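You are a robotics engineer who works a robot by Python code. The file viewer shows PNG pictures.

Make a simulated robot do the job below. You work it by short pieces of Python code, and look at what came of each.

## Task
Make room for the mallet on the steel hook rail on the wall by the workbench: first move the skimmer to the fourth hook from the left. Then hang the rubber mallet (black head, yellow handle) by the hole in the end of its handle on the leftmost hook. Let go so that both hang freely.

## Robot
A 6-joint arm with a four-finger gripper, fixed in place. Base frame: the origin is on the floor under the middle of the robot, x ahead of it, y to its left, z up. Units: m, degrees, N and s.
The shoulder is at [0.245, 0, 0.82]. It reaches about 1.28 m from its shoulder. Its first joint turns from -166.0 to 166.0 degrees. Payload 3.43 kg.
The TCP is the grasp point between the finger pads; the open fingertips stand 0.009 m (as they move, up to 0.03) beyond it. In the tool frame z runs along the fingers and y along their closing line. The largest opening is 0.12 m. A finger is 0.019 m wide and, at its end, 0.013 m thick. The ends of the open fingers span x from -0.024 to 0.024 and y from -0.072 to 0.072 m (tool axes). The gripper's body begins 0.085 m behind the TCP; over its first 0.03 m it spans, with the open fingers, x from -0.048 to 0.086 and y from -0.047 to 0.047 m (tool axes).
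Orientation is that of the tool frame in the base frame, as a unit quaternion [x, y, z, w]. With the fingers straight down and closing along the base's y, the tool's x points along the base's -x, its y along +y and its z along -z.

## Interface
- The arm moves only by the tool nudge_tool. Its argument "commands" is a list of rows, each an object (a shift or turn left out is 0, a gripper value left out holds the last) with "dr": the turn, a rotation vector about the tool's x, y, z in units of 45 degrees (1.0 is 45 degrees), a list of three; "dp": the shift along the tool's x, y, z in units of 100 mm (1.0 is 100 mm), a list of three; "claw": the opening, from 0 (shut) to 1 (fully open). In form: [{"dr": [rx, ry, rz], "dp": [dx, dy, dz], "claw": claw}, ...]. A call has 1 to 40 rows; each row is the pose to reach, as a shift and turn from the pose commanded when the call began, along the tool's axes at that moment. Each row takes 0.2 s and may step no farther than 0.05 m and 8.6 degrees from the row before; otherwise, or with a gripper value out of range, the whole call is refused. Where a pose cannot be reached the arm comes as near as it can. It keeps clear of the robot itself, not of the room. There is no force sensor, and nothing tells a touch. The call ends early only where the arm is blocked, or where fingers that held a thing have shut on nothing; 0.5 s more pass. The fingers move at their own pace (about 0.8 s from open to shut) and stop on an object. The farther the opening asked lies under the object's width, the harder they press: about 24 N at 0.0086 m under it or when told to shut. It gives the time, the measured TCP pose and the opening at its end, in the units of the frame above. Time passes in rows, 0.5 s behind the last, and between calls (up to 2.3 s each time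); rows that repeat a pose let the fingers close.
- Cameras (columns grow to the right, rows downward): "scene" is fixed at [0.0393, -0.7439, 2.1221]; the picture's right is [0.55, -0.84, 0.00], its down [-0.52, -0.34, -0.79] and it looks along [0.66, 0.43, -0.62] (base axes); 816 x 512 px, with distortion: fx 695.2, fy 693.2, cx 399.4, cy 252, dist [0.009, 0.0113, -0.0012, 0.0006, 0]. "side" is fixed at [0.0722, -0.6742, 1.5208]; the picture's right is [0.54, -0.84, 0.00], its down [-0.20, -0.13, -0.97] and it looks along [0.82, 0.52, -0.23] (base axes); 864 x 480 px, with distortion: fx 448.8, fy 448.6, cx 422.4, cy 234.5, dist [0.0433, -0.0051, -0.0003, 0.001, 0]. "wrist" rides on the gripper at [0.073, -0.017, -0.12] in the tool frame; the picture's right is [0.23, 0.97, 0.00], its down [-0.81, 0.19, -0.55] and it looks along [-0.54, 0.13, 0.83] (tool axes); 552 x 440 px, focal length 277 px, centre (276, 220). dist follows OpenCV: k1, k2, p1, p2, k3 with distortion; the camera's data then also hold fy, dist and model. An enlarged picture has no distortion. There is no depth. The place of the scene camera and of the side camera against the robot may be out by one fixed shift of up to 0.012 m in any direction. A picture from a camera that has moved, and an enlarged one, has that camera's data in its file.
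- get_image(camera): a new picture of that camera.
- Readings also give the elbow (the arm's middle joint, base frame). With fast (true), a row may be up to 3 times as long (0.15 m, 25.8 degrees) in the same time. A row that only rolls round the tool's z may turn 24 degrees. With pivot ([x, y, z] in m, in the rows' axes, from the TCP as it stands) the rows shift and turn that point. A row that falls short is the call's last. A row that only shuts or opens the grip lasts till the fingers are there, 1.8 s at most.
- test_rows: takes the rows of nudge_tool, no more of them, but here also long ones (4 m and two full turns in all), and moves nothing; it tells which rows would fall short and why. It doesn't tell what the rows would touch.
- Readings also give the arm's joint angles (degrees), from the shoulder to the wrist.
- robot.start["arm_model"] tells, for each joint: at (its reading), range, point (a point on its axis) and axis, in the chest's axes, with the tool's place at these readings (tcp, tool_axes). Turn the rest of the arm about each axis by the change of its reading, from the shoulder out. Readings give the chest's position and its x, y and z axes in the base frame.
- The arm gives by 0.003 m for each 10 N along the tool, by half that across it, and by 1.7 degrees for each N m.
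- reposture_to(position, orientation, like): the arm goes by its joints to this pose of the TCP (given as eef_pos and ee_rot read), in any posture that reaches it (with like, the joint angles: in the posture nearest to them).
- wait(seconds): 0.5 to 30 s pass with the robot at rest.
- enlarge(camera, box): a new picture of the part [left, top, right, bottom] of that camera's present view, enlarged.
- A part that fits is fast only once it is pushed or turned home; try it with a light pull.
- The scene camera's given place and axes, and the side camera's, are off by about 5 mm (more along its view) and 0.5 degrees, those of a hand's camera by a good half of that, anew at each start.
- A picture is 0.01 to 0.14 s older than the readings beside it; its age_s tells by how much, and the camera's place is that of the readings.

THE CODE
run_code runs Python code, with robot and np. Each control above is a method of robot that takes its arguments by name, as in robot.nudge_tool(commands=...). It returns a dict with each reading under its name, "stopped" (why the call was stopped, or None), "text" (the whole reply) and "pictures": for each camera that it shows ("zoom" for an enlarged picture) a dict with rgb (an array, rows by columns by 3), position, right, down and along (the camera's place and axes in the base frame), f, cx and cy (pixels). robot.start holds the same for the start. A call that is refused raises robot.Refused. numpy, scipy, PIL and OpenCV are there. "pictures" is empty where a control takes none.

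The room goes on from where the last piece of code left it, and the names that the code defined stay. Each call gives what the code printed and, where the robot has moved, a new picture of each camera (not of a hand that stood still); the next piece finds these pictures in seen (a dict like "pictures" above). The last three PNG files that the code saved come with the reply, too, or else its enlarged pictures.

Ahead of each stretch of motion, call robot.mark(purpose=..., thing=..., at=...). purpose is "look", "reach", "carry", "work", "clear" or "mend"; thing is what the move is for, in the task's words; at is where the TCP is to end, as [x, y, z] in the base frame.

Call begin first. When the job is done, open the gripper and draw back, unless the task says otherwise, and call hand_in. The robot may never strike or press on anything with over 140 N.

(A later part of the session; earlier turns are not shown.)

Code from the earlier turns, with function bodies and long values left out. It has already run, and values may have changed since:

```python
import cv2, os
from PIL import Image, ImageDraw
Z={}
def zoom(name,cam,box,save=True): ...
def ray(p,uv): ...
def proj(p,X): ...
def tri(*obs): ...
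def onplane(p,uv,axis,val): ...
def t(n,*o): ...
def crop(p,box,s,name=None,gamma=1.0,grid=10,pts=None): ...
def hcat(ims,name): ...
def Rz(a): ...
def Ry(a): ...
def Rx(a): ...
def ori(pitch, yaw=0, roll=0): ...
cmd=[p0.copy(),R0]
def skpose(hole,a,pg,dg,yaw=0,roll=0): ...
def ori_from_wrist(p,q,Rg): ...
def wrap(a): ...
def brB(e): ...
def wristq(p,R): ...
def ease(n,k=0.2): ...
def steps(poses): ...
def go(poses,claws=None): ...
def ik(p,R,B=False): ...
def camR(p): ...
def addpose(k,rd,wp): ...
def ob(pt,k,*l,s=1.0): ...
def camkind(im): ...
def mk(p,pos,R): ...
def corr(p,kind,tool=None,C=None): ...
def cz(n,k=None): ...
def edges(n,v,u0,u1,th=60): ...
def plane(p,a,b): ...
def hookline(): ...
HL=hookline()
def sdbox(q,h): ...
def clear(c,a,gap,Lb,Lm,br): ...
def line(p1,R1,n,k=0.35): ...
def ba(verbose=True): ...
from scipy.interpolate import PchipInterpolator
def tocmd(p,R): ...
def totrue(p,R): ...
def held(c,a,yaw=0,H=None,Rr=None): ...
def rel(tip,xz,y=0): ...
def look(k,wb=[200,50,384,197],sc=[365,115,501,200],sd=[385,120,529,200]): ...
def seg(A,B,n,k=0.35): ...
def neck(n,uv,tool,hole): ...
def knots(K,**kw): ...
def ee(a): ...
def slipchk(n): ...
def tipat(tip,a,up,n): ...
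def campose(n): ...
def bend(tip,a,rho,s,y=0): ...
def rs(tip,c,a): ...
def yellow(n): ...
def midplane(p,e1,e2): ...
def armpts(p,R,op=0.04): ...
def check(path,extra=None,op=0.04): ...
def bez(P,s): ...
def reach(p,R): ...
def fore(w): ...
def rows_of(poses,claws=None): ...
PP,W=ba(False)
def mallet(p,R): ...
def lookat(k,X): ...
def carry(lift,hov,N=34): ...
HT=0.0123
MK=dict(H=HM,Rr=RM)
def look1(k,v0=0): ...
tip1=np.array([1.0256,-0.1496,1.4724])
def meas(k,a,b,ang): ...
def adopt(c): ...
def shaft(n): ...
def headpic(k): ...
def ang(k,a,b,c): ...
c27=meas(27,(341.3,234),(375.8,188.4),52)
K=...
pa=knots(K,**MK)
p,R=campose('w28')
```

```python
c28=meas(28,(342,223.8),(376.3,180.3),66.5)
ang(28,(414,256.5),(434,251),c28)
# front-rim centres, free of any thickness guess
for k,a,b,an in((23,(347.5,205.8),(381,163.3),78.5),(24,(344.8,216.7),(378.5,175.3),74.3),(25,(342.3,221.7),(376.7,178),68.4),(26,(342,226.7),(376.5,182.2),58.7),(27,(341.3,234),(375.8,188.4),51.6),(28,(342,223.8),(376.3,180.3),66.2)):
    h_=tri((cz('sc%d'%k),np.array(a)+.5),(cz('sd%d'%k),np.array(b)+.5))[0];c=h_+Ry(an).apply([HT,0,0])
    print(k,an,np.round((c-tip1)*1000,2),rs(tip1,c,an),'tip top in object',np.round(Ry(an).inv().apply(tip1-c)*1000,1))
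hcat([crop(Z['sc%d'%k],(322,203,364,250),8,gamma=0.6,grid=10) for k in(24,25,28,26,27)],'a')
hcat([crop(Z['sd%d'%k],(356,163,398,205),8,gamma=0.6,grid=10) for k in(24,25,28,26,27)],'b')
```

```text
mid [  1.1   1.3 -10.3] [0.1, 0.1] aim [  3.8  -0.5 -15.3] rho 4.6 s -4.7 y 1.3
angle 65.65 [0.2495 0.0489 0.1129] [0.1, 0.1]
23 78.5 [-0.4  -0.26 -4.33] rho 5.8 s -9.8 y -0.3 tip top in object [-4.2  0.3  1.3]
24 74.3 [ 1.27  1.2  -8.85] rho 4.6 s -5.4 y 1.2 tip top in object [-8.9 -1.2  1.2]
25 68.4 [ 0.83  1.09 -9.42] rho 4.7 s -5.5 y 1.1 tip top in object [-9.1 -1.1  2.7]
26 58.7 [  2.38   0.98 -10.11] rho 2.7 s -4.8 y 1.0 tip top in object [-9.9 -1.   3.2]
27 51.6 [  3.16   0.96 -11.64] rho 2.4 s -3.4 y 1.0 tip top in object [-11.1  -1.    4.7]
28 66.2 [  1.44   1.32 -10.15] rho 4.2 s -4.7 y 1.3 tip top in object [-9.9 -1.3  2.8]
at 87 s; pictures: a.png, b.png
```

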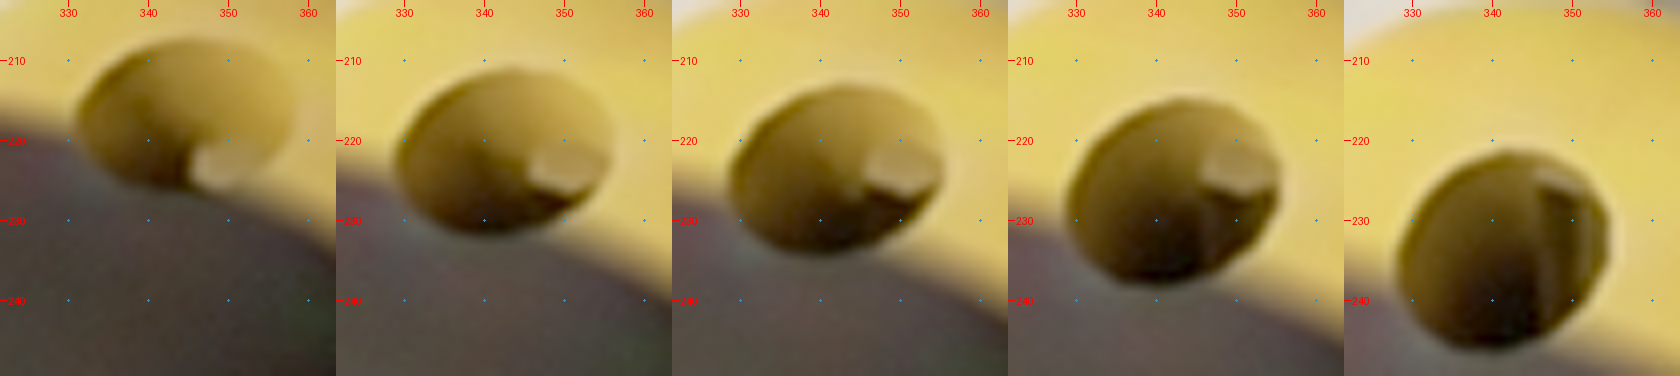

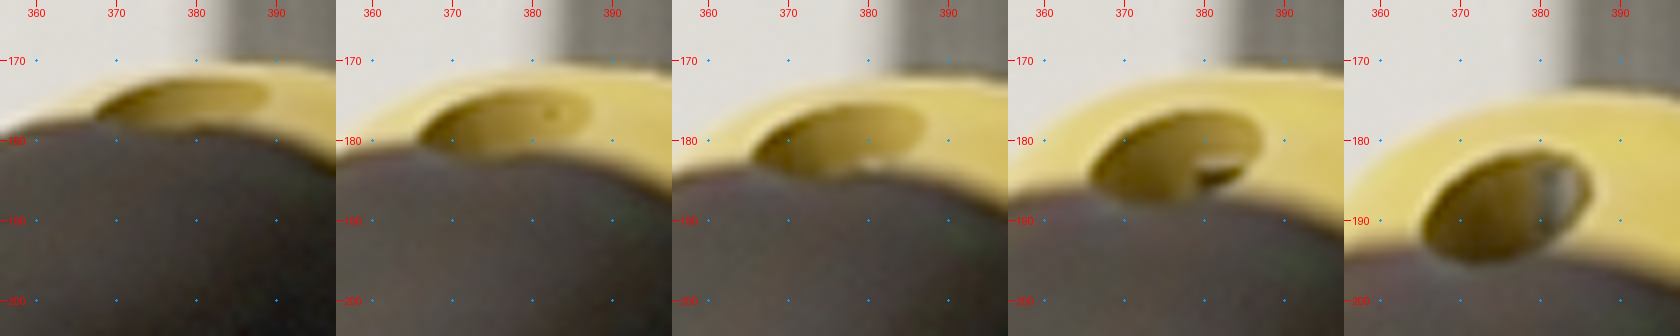

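```python
pt,Rt=totrue(*cmd)
RM=Ry(66.2).inv()*Rt;MK['Rr']=RM
c28=rel(tip1,(1.44,-10.15),1.3);adopt(c28)
rho_f=PchipInterpolator([0,10,20,25,30,35,40,45,50,54,58,62,66.2],[6.3,5.3,4.3,3.7,3.2,2.8,2.6,2.5,2.6,2.8,3.05,3.4,4.2])
def mpos(a,y=-0.1,lead=0.0):
    rho=float(rho_f(a));s=-10+(4.55-(rho-4.4)*np.cos(np.radians(a)))/np.sin(np.radians(a))
    return bend(tip1,a,rho,s+lead,y)
K=[(0,66.2,c28,0),(2,66,bend(tip1,66,3.8,-5.5,-0.2),0),(5,63,mpos(63,-0.2),0),(9,58,mpos(58,lead=0.3),0),(12,54.3,mpos(54.3,lead=0.3),0),(14,53,mpos(53,lead=0.3),0)]
robot.mark(purpose='carry',thing='rubber mallet',at=[1.028,-0.15,1.236])
def report(k,v0=75):
    look1(k,v0);hcat(headpic(k)+[crop(Z['w%d_h'%k],(100,0,500,440),1.2,gamma=0.5,grid=20)],'a')
    p,R=campose('w%d'%k);print((p-cmd[0])*1000,(R*cmd[1].inv()).as_rotvec(degrees=True))
r=go(knots(K,**MK));report(29)
```

```text
time: 90.0
eef_pos: [0.8498, -0.1478, 1.3437]
ee_rot: [0.909, -0.017, 0.409, 0.085]
width: 0.0238
joint angles: [14.8, -8.7, 0.0, 63.3, 2.5, 40.0, 166.2]
elbow: [0.1734, 0.0185, 1.3127]
joints allow a turn about the tool's z of: [0.0, -340.0]
chest position: [0.2559, 0.0005, 0.8168]
chest axes: [[0.9999, 0.0, -0.0135], [0.0, 1.0, 0.0], [0.0135, 0.0, 0.9999]]
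stopped None err mm [-2.7349  0.6646  0.8502] deg [ 0.0193  0.0249 -0.1512]
w29 [298.5  395.89  97.39 276.4  367.    90.59]
[-3.7561  1.5182  1.4288] [ 0.0204  0.0437 -0.147 ]
at 90 s; pictures: scene, wrist, side, b.png, a.png
```

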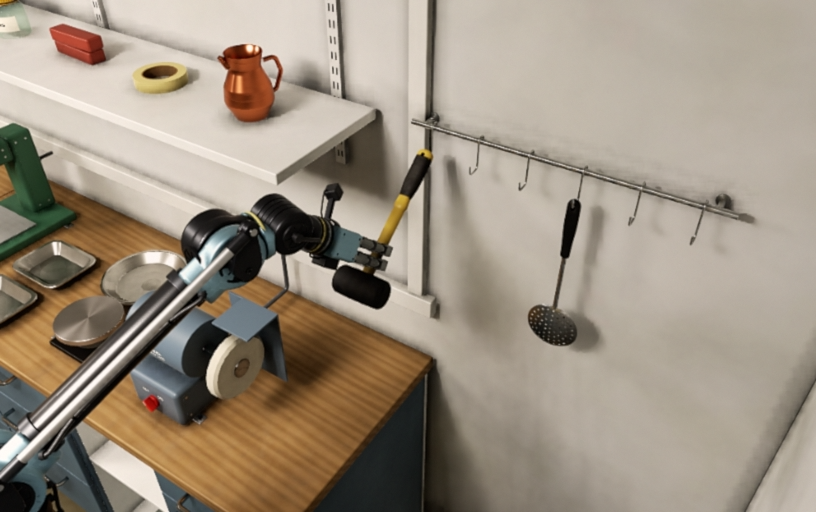

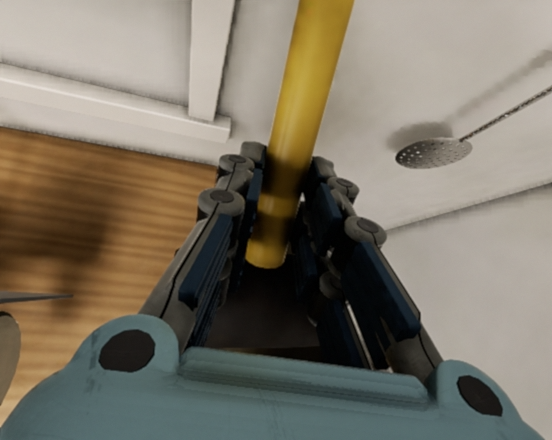

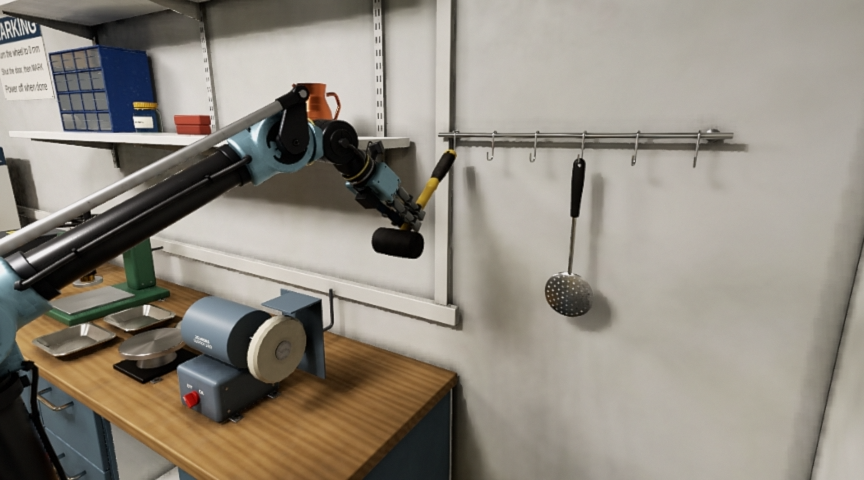

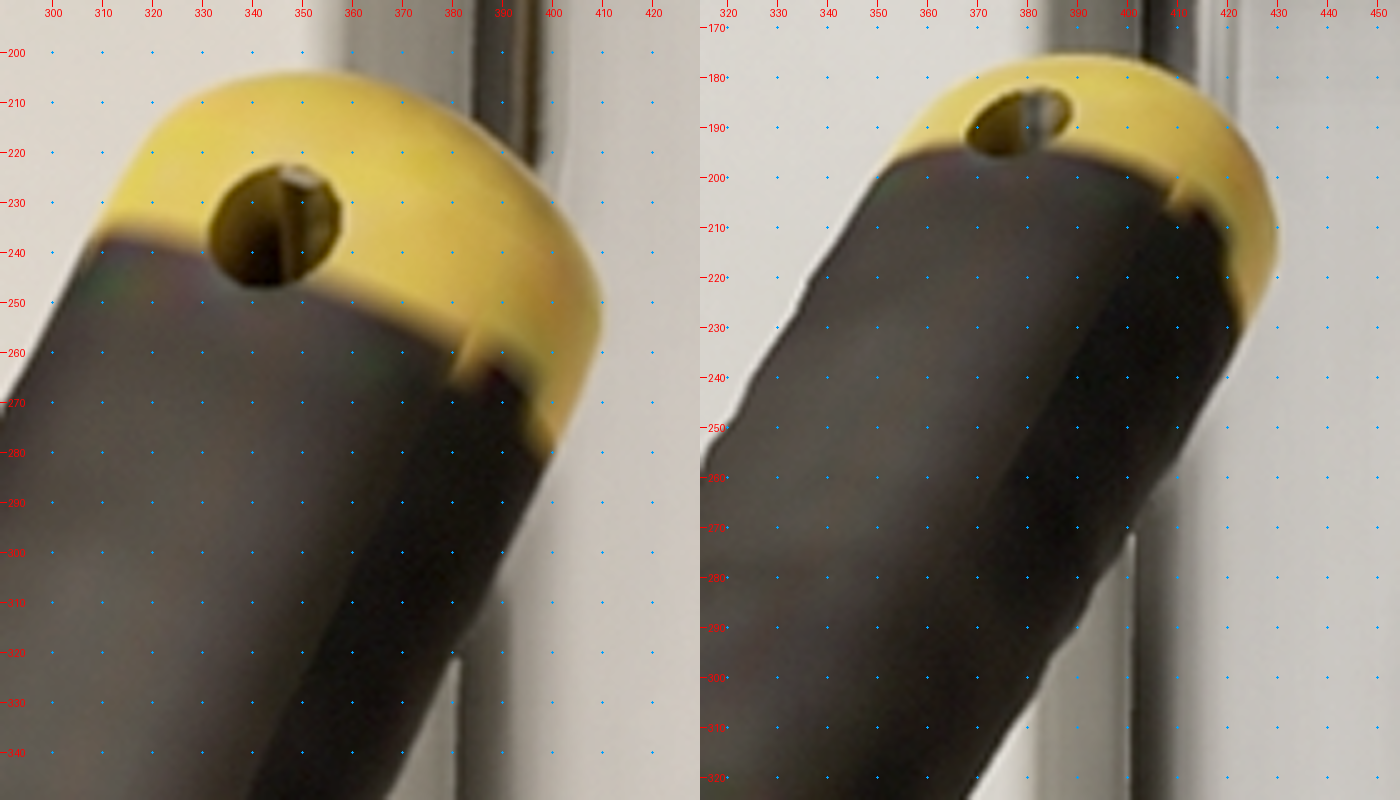

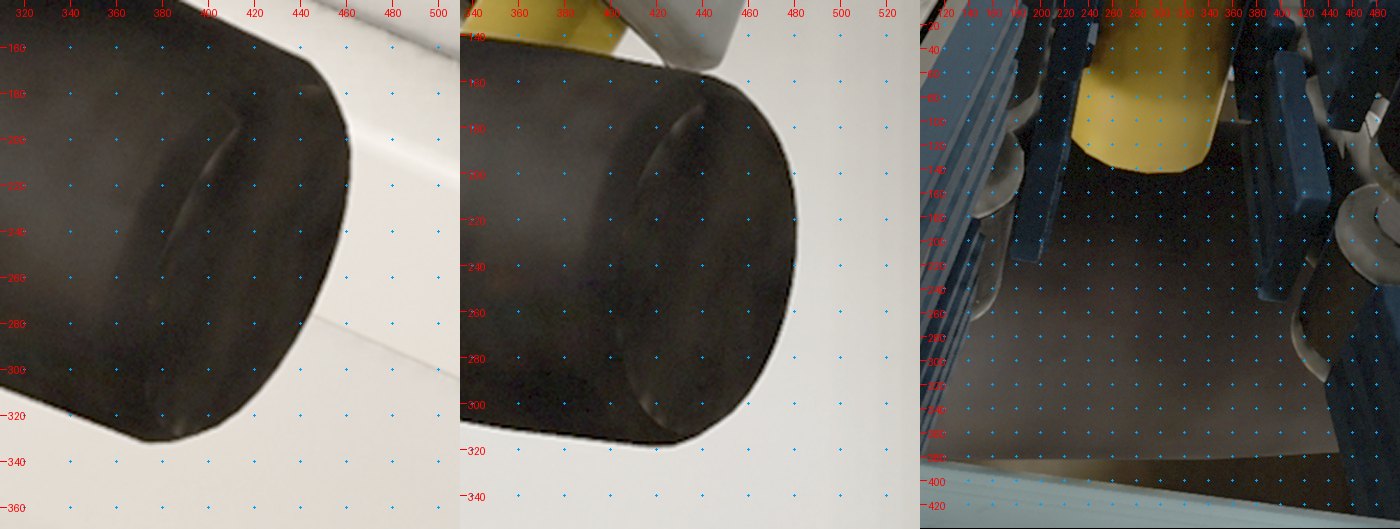

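```python
c29=meas(29,(344.7,234.9),(378.2,189.1),53)
ang(29,(419,252),(443,240),c29)
```

```text
mid [  3.4   0.1 -12.1] [0.0, 0.0] aim [  3.4  -0.1 -12.3] rho 2.6 s -2.8 y 0.1
angle 52.88 [0.2198 0.0513 0.1664] [0.3, 0.3]
at 90 s; pictures: none, as the robot has not moved
```

```python
K=[(0,53,mpos(53,lead=0.3),0),(2,53.3,mpos(53,lead=2.0),0),(5,51,mpos(50.5,lead=2.3),0),(8,48,mpos(47.5,lead=2.5),0),(10,47,mpos(46.3,lead=2.6),0)]
r=go(knots(K,**MK));report(30)
```

```text
time: 92.3
eef_pos: [0.8609, -0.1476, 1.3282]
ee_rot: [0.888, -0.022, 0.451, 0.083]
width: 0.0238
joint angles: [14.8, -10.6, 0.0, 67.8, 4.3, 34.8, 165.9]
elbow: [0.1545, 0.0222, 1.3122]
joints allow a turn about the tool's z of: [0.0, -340.0]
chest position: [0.2552, -0.0003, 0.8169]
chest axes: [[0.9999, 0.0, -0.0125], [0.0, 1.0, -0.0001], [0.0125, 0.0001, 0.9999]]
stopped None err mm [-7.194   0.8975  6.2008] deg [ 0.1944  0.6125 -0.2081]
w30 [298.44 395.73  97.3  276.22 367.02  90.8 ]
[-7.8362  2.5377  5.7178] [ 0.1571  0.618  -0.2418]
at 92 s; pictures: scene, wrist, side, b.png, a.png
```

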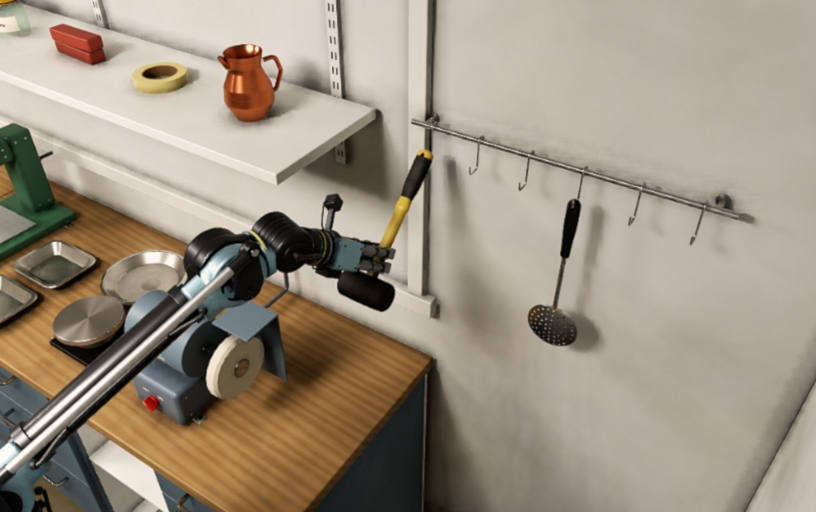

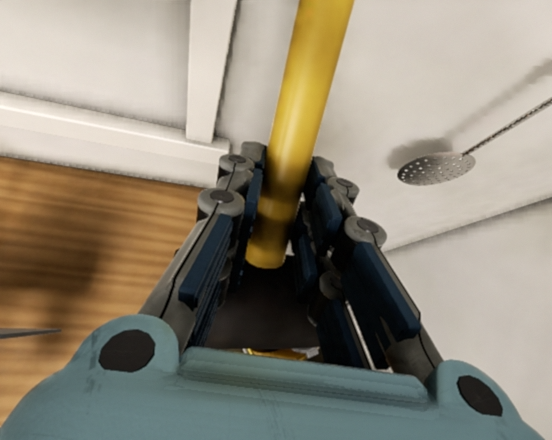

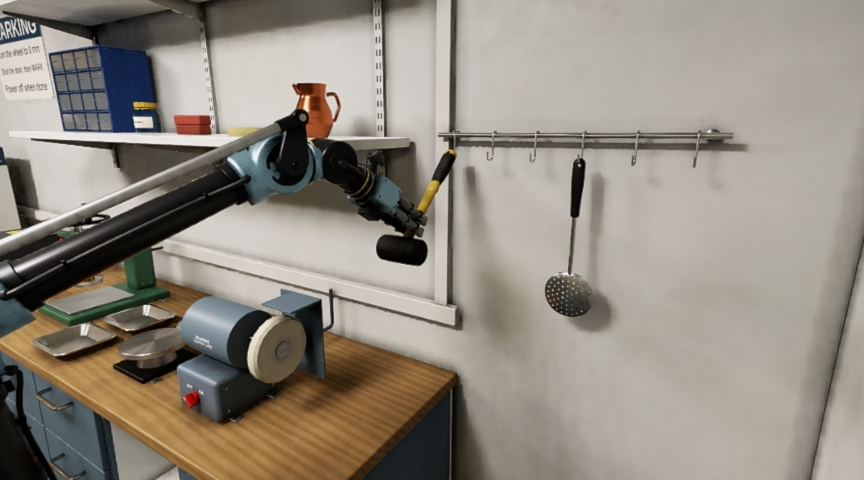

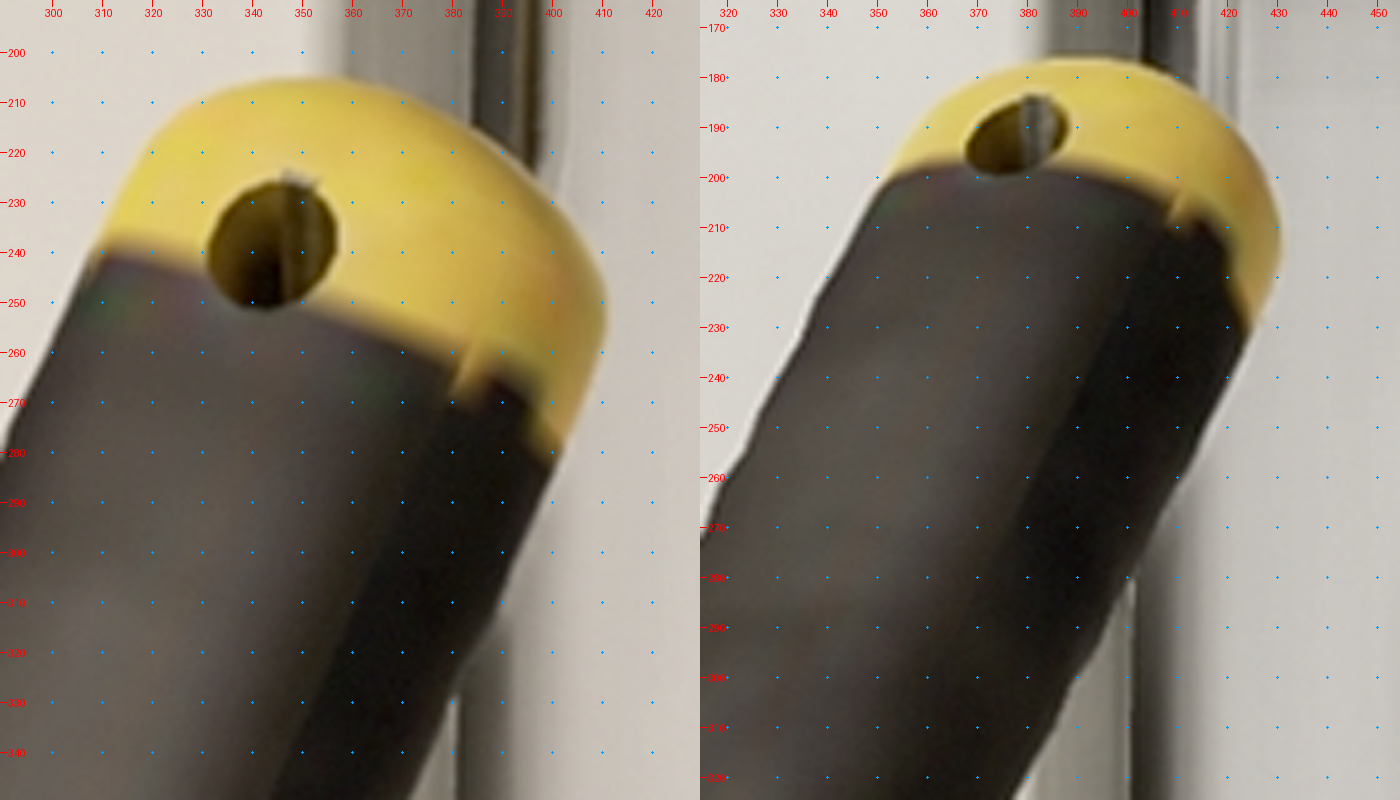

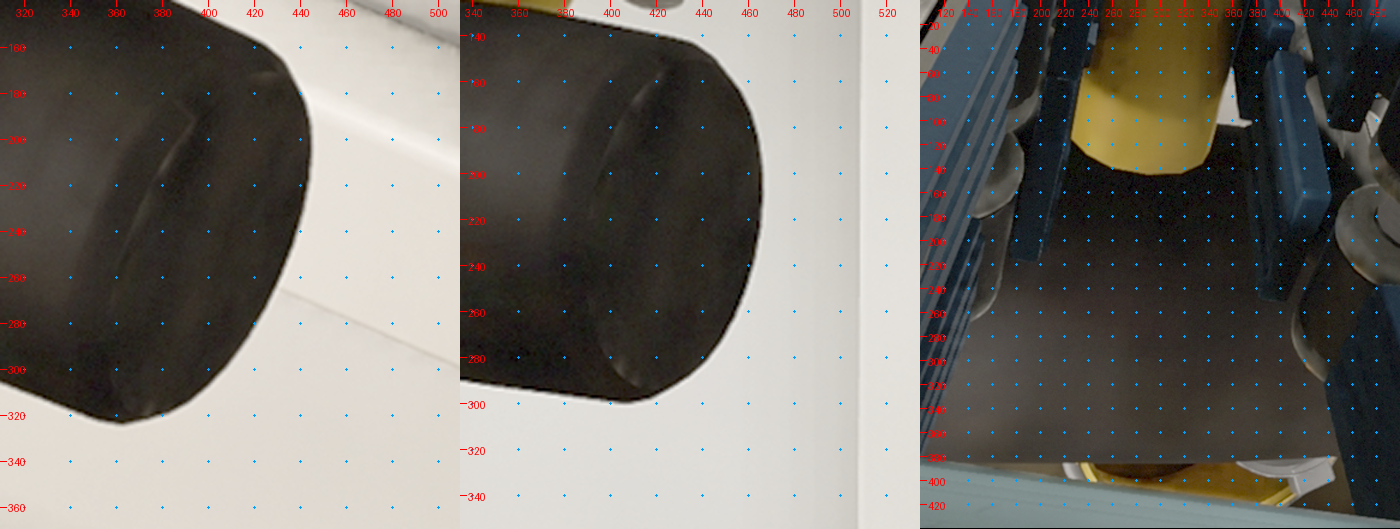

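```python
c30=meas(30,(344,238.9),(377.8,192.2),49.3)
ang(30,(402,246),(428,221),c30)
```

```text
mid [  3.9  -0.  -12.4] [0.0, 0.0] aim [  5.9  -0.1 -15. ] rho 2.3 s -2.4 y -0.0
angle 48.36 [0.2067 0.0508 0.1837] [0.3, 0.3]
at 92 s; pictures: none, as the robot has not moved
```

```python
def knots2(K):
    f=PchipInterpolator([k[0] for k in K],[[k[1],*k[2],k[3]] for k in K]);out=[]
    for v in f(np.arange(1,K[-1][0]+1)):
        R=Ry(v[0])*Rx(v[4])*MK['Rr'];out.append(tocmd(v[1:4]-R.apply(MK['H']),R))
    return out
def sig(phi):return 10.5*np.cos(np.radians(phi))-5.77*np.sin(np.radians(phi))
def seat(a,lead=0.0,y=-0.1): return rel(tip1,(1.9+sig(a),-17.35+sig(90-a)),y)+Ry(a).apply([lead/1000,0,0])
K=[(0,47,K[-1][2],0),(3,52.5,seat(52.5,1.0),0),(5,54.5,seat(54.5,0.8),-2),(9,54.5,seat(54.5,1.0),-12),(13,53.3,seat(53,1.5),-21),(15,52.5,seat(52,1.6),-22.5)]
pa=knots2(K);print(steps(pa),ik(*pa[-1]));check([totrue(*q) for q in pa])
robot.mark(purpose='mend',thing='rubber mallet',at=pa[-1][0].tolist())
r=go(pa);report(31)
```

```text
(np.float64(0.0106), np.float64(2.86)) [ 27.3  26.1  42.3 118.7 828.2]
{'guard': (0.249, 'fing', 0), 'machine': (0.276, 'upper', 0), 'table': (0.153, 'upper', 0), 'shelf': (0.069, 'body', 2), 'wall': (0.174, 'fing', 14), 'skimmer': (0.221, 'fing', 14), 'hooks': (0.147, 'fing', 14), 'rail': (0.171, 'fing', 14), 'jug': (0.129, 'cam', 2)}
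time: 95.6
eef_pos: [0.8645, -0.2297, 1.3487]
ee_rot: [0.883, 0.172, 0.419, 0.125]
width: 0.0238
joint angles: [27.3, -4.3, 0.0, 64.2, 25.9, 42.4, 119.1]
elbow: [0.2105, 0.0156, 1.3184]
joints allow a turn about the tool's z of: [50.0, -290.0]
chest position: [0.2558, 0.0002, 0.8164]
chest axes: [[0.9999, 0.0, -0.0135], [0.0, 1.0, 0.0001], [0.0135, -0.0001, 0.9999]]
stopped None err mm [-2.7782  0.1393 -0.4674] deg [ 0.2064  0.1485 -0.148 ]
w31 [299.59 397.26  97.67 276.64 367.66  91.02]
[-3.8689  0.7357  0.3439] [ 0.1971  0.0507 -0.0679]
at 96 s; pictures: scene, wrist, side, b.png, a.png
```

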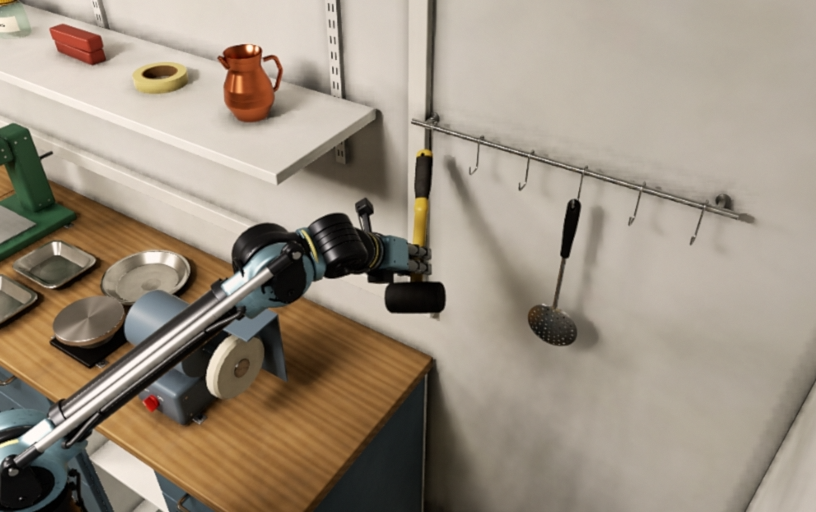

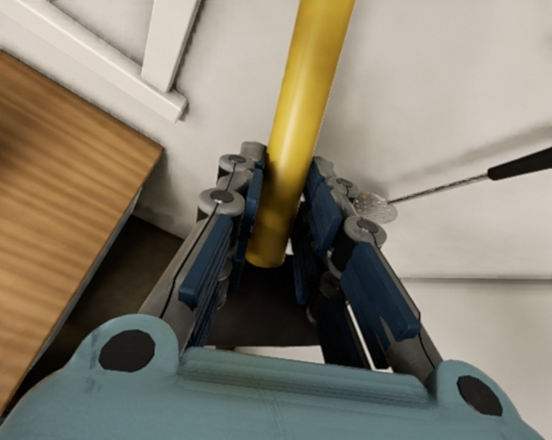

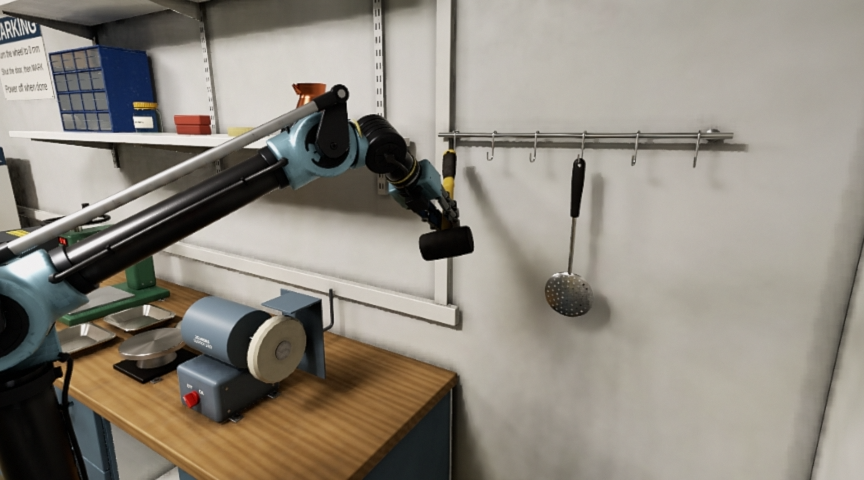

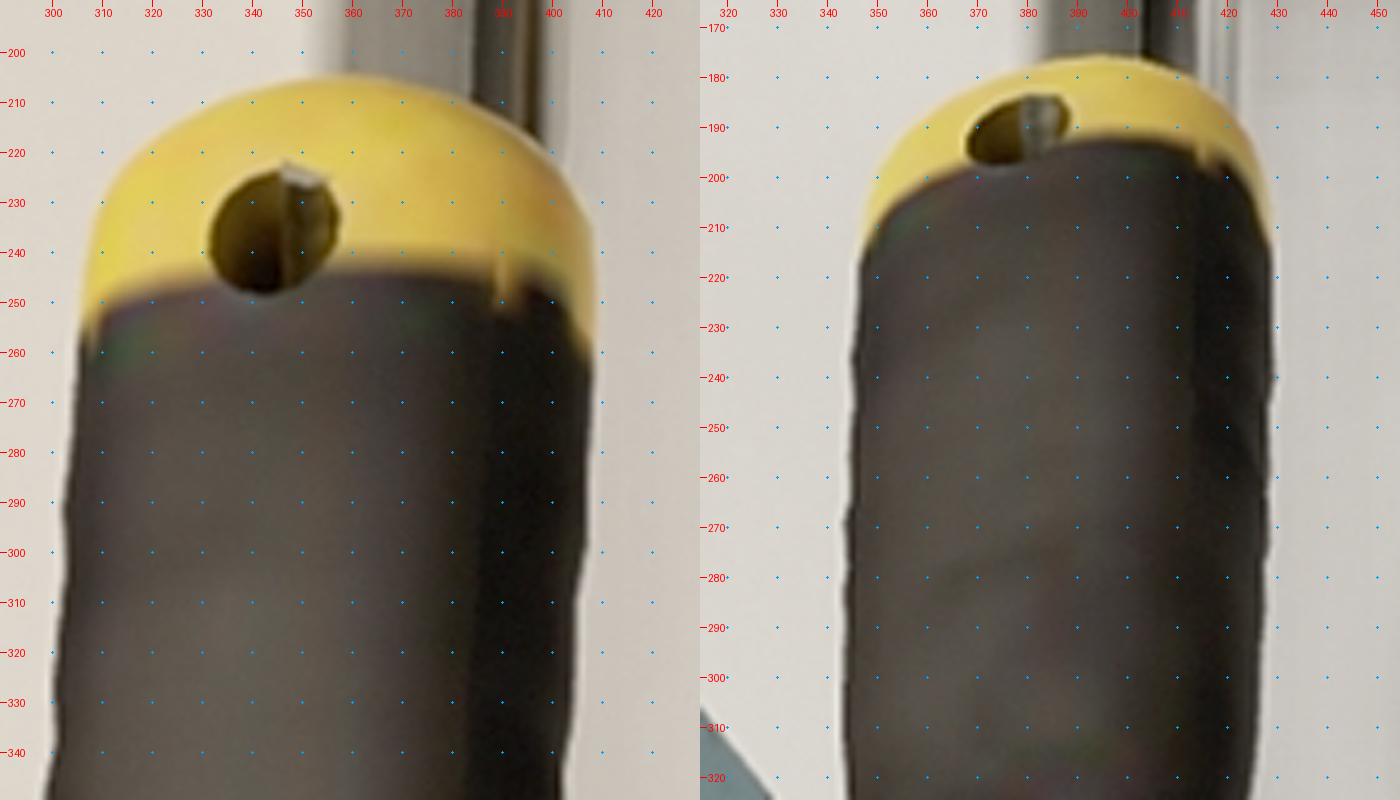

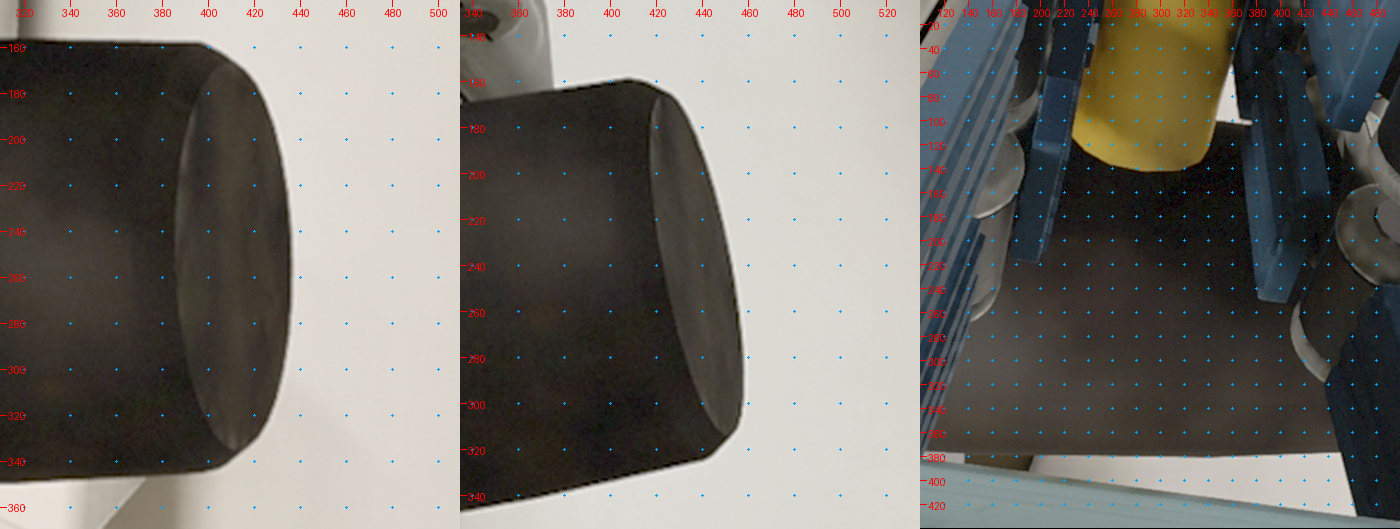

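```python
c31=meas(31,(344.4,236),(378,190.5),52)
ang(31,(410.5,251),(437.5,240.5),c31)
K=[(0,52.5,K[-1][2],-22.5),(3,51,seat(50.3,1.9),-23.5),(6,49.3,seat(48.5,2.0),-24.5)]
r=go(knots2(K));report(32)
```

```text
mid [  3.7   0.3 -12.6] [0.0, 0.0] aim [  4.8  -0.1 -13.9] rho 2.6 s -2.3 y 0.3
angle 51.83 [0.1852 0.1518 0.1456] [0.0, 0.0]
time: 97.3
eef_pos: [0.8717, -0.2358, 1.3429]
ee_rot: [0.868, 0.185, 0.441, 0.131]
width: 0.0238
joint angles: [28.3, -4.6, 0.0, 66.5, 30.5, 41.0, 113.5]
elbow: [0.2117, 0.0198, 1.317]
joints allow a turn about the tool's z of: [50.0, -280.0]
chest position: [0.2556, 0.0002, 0.8165]
chest axes: [[0.9999, 0.0, -0.0131], [0.0, 1.0, 0.0], [0.0131, 0.0, 0.9999]]
stopped None err mm [-5.0994  0.8734  1.8281] deg [ 0.4491  0.4738 -0.0578]
w32 [299.49 397.29  97.8  276.61 367.91  91.3 ]
[-4.9469  2.0948  3.1558] [ 0.355   0.5216 -0.0781]
at 97 s; pictures: scene, wrist, side, b.png, a.png
```

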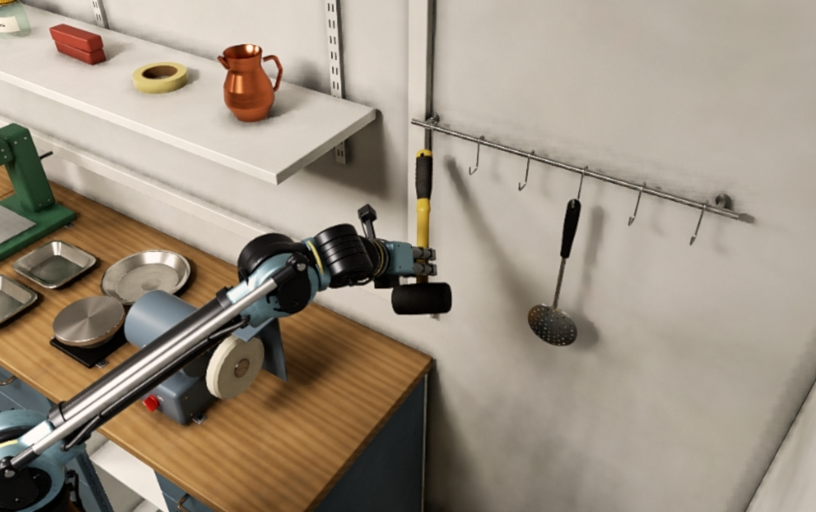

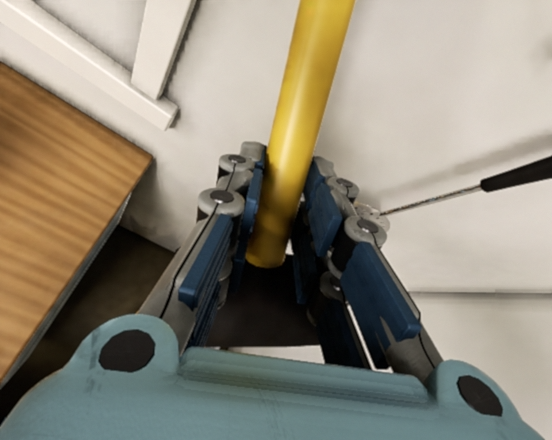

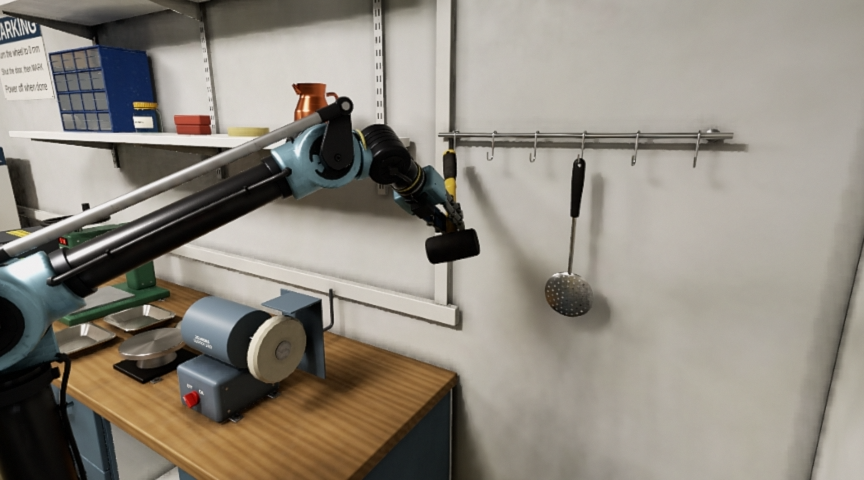

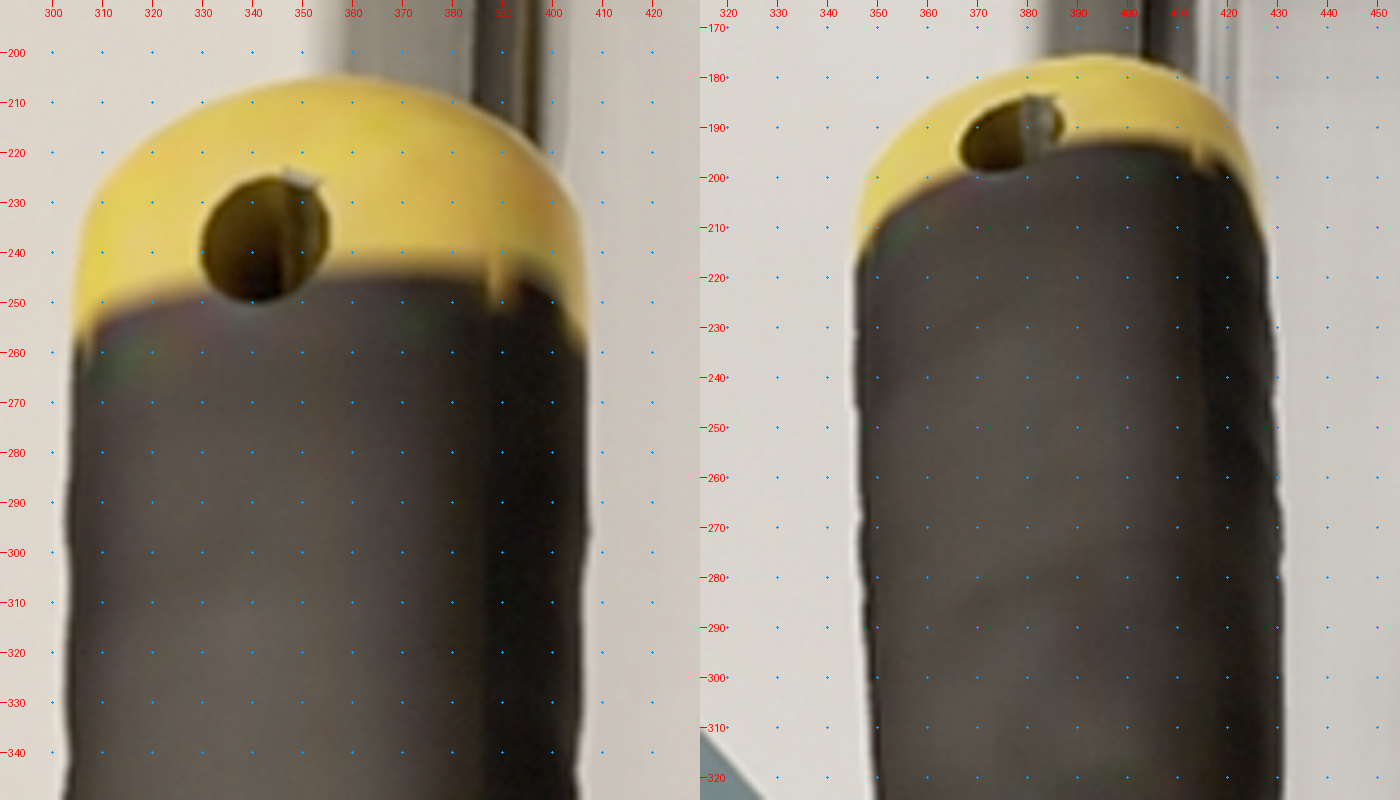

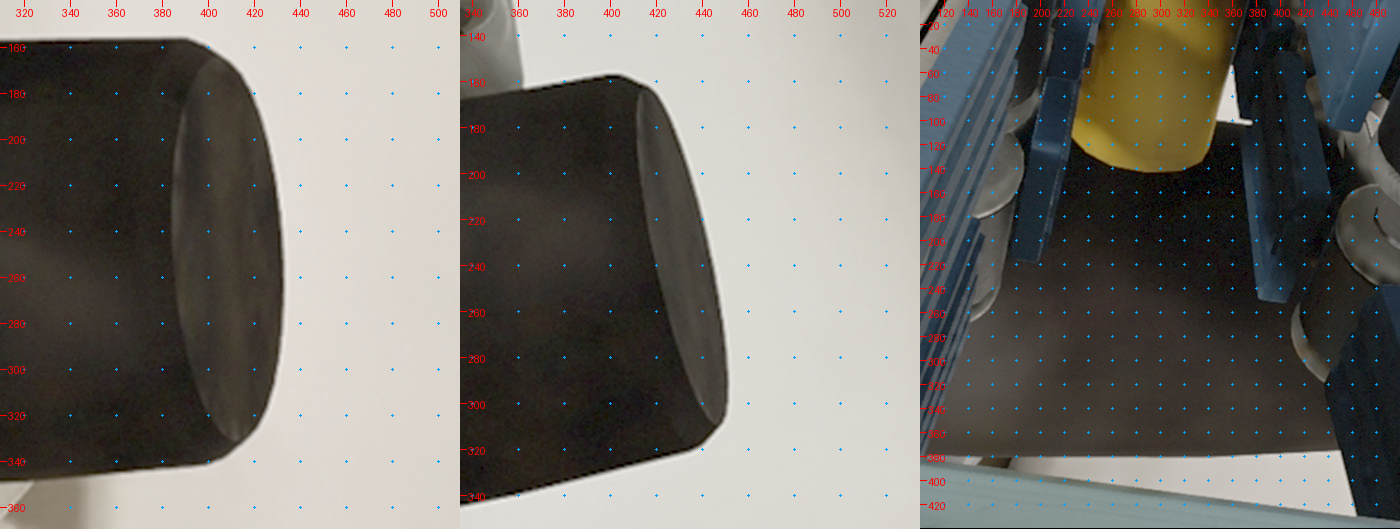

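```python
c32=meas(32,(342.5,237.6),(376.8,191.7),49.8)
ang(32,(408.5,247),(431.5,236),c32)
DAT=[(24,(344.8,216.7),(378.5,175.3),74.3),(25,(342.3,221.7),(376.7,178),68.4),(28,(342,223.8),(376.3,180.3),66.2),(26,(342,226.7),(376.5,182.2),58.7),(27,(341.3,234),(375.8,188.4),51.6),(29,(344.7,234.9),(378.2,189.1),53.3),(30,(344,238.9),(377.8,192.2),48.8),(31,(344.4,236),(378,190.5),52.2),(32,(342.5,237.6),(376.8,191.7),49.8)]
for k,a,b,an in DAT:
    h_=tri((cz('sc%d'%k),np.array(a)+.5),(cz('sd%d'%k),np.array(b)+.5))[0];c=h_+Ry(an).apply([HT,0,0])
    print(k,an,np.round((c-tip1)*1000,2),rs(tip1,c,an),'tip top in object',np.round(Ry(an).inv().apply(tip1-c)*1000,1))
hcat([crop(Z['sc%d'%k],(322,210,364,257),8,gamma=0.6,grid=10) for k in(27,29,30,31,32)],'a')
hcat([crop(Z['sd%d'%k],(356,168,398,210),8,gamma=0.6,grid=10) for k in(27,29,30,31,32)],'b')
# the hook's true profile, rectified from the earlier hand-camera view
def rect(n,k,tip):
    p=cz(n,k);xs=np.arange(-6,35,0.05);zs=np.arange(4,-24,-0.05);X,Zz=np.meshgrid(xs,zs)
    P=tip+np.stack([X,0*X,Zz],-1)/1000-p['position'];d=P@p['along']
    im=cv2.remap(p['rgb'],(p['cx']+p['f']*(P@p['right'])/d-.5).astype('f4'),(p['cy']+p['f']*(P@p['down'])/d-.5).astype('f4'),cv2.INTER_CUBIC)
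    I=Image.fromarray(im);D=ImageDraw.Draw(I)
    for q in HL[::3]:
        u,v=(q[0]+6)/.05,(4-q[1])/.05;D.ellipse([u-1,v-1,u+1,v+1],fill=(255,0,0))
    for rr in(4.55,8.05):
        u,v=13.2/.05,16.8/.05;D.arc([u-rr*20,v-rr*20,u+rr*20,v+rr*20],90,180,fill=(0,120,255))
    return I
hcat([rect('w4_h2',4,W['tip2']),rect('w1_h23',1,W['tip3'])],'c')
```

```text
mid [  3.7   0.6 -12.6] [0.1, 0.1] aim [  5.9  -0.1 -14.8] rho 2.5 s -2.4 y 0.6
angle 48.87 [0.1736 0.1594 0.1516] [0.1, 0.1]
24 74.3 [ 1.27  1.2  -8.85] rho 4.6 s -5.4 y 1.2 tip top in object [-8.9 -1.2  1.2]
25 68.4 [ 0.83  1.09 -9.42] rho 4.7 s -5.5 y 1.1 tip top in object [-9.1 -1.1  2.7]
28 66.2 [  1.44   1.32 -10.15] rho 4.2 s -4.7 y 1.3 tip top in object [-9.9 -1.3  2.8]
26 58.7 [  2.38   0.98 -10.11] rho 2.7 s -4.8 y 1.0 tip top in object [-9.9 -1.   3.2]
27 51.6 [  3.16   0.96 -11.64] rho 2.4 s -3.4 y 1.0 tip top in object [-11.1  -1.    4.7]
29 53.3 [  3.36   0.06 -12.13] rho 2.7 s -2.8 y 0.1 tip top in object [-11.7  -0.1   4.6]
30 48.8 [  3.61  -0.03 -12.71] rho 2.6 s -2.4 y -0.0 tip top in object [-11.9   0.    5.7]
31 52.2 [  3.74   0.27 -12.55] rho 2.6 s -2.3 y 0.3 tip top in object [-12.2  -0.3   4.7]
32 49.8 [  3.65   0.6  -12.68] rho 2.6 s -2.4 y 0.6 tip top in object [-12.   -0.6   5.4]
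at 97 s; pictures: a.png, b.png, c.png
```

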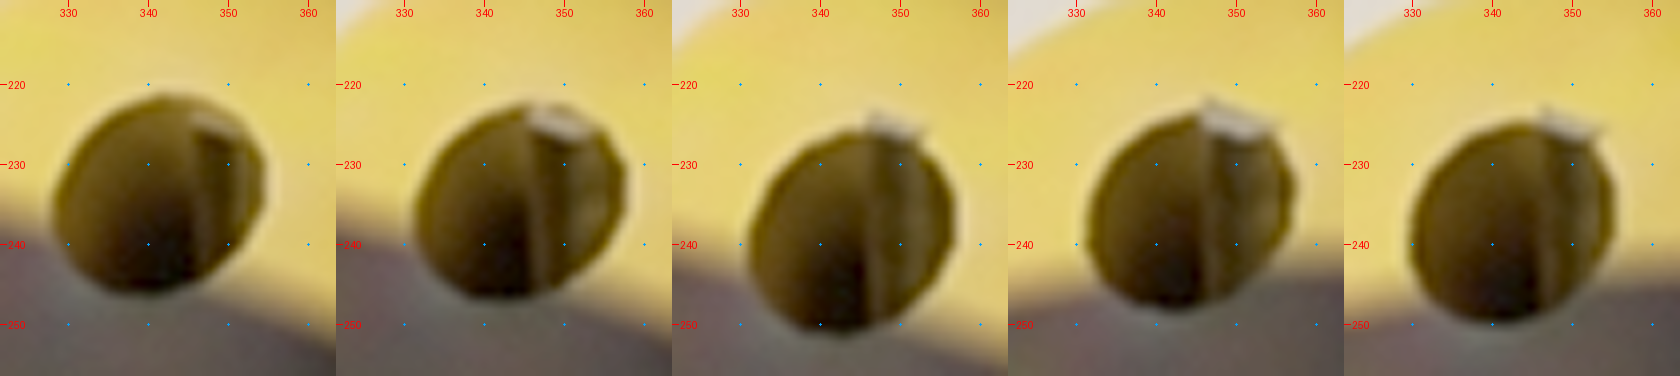

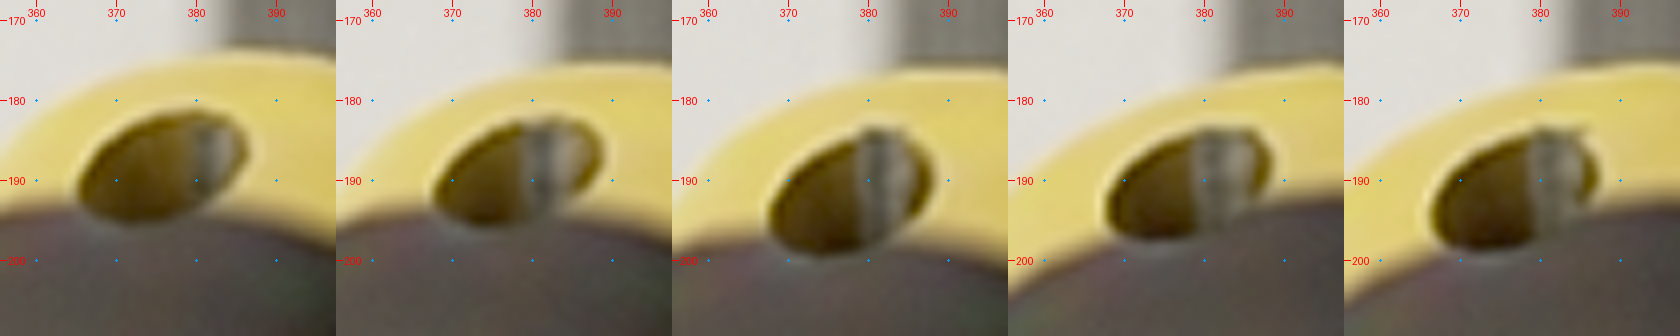

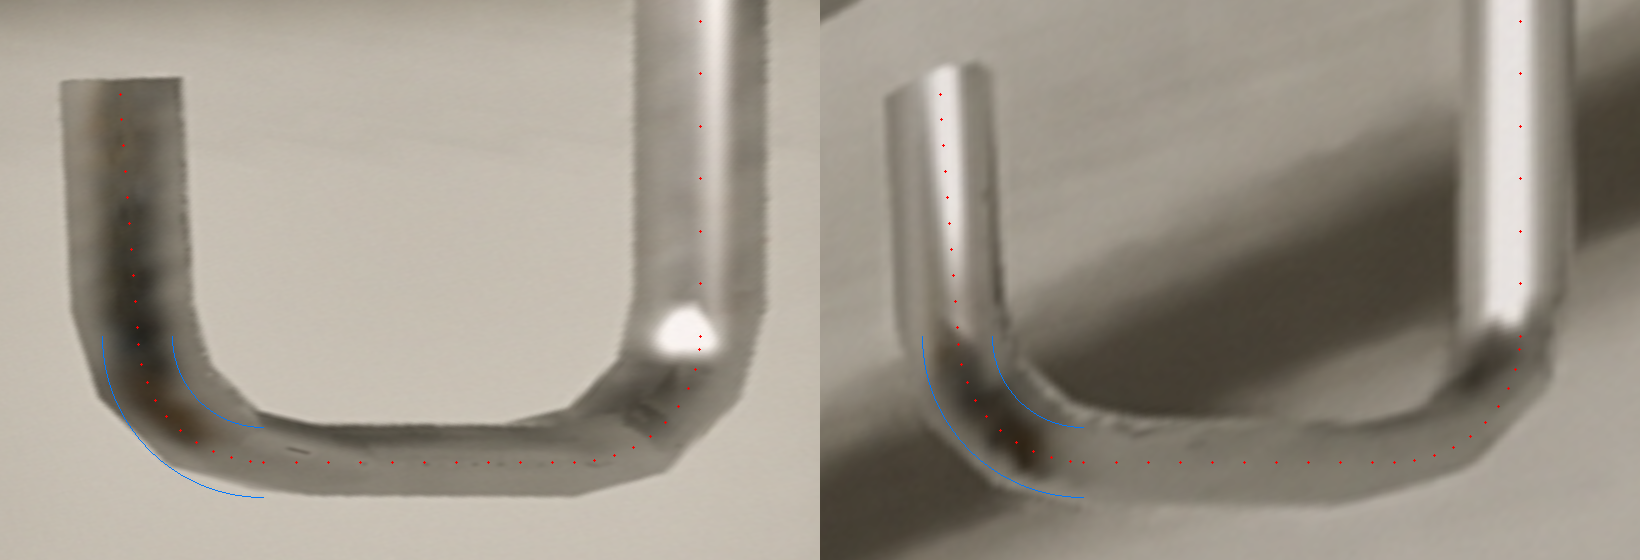

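```python
def seat(a,lead=0.0,y=-0.2):
    s=np.interp(a,[25,30,35,40,45,52.2,56],[3.0,2.0,1.1,0.05,-0.95,-2.3,-2.8]);return bend(tip1,a,np.interp(a,[25,33,56],[3.5,2.7,2.6]),s+lead,y)
def kn(i,a,lead,psi,y=-0.2): return (i,a+0.27*lead,seat(a,lead,y),psi)
K=[(0,49.3,K[-1][2],-24.5),kn(2,51.3,2.5,-23.5,-0.4),kn(5,51,3.2,-17,-0.4),kn(9,50,3.5,-7,-0.4),kn(12,49.2,3.6,-0.5,-0.4),kn(13,49.1,3.6,0.5,-0.4)]
pa=knots2(K);print(steps(pa),ik(*pa[-1]))
robot.mark(purpose='work',thing='rubber mallet',at=pa[-1][0].tolist())
r=go(pa);report(33)
```

```text
(np.float64(0.0096), np.float64(2.59)) [ 14.7   3.4  37.1 166.5 790. ]
time: 100.1
eef_pos: [0.8584, -0.147, 1.3317]
ee_rot: [0.898, -0.023, 0.43, 0.088]
width: 0.0238
joint angles: [14.4, -9.7, 0.0, 66.1, 2.0, 37.3, 167.6]
elbow: [0.1645, 0.0199, 1.3084]
joints allow a turn about the tool's z of: [0.0, -340.0]
chest position: [0.2557, 0.0002, 0.8164]
chest axes: [[0.9999, 0.0, -0.0133], [0.0, 1.0, 0.0], [0.0133, 0.0, 0.9999]]
stopped None err mm [-3.3687 -0.068   1.5184] deg [-0.4566  0.2007 -0.3566]
w33 [298.53 397.08  98.55 276.23 367.85  91.62]
[-4.2184  1.2984  2.6893] [-0.4139  0.341  -0.295 ]
at 100 s; pictures: scene, wrist, side, b.png, a.png
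```

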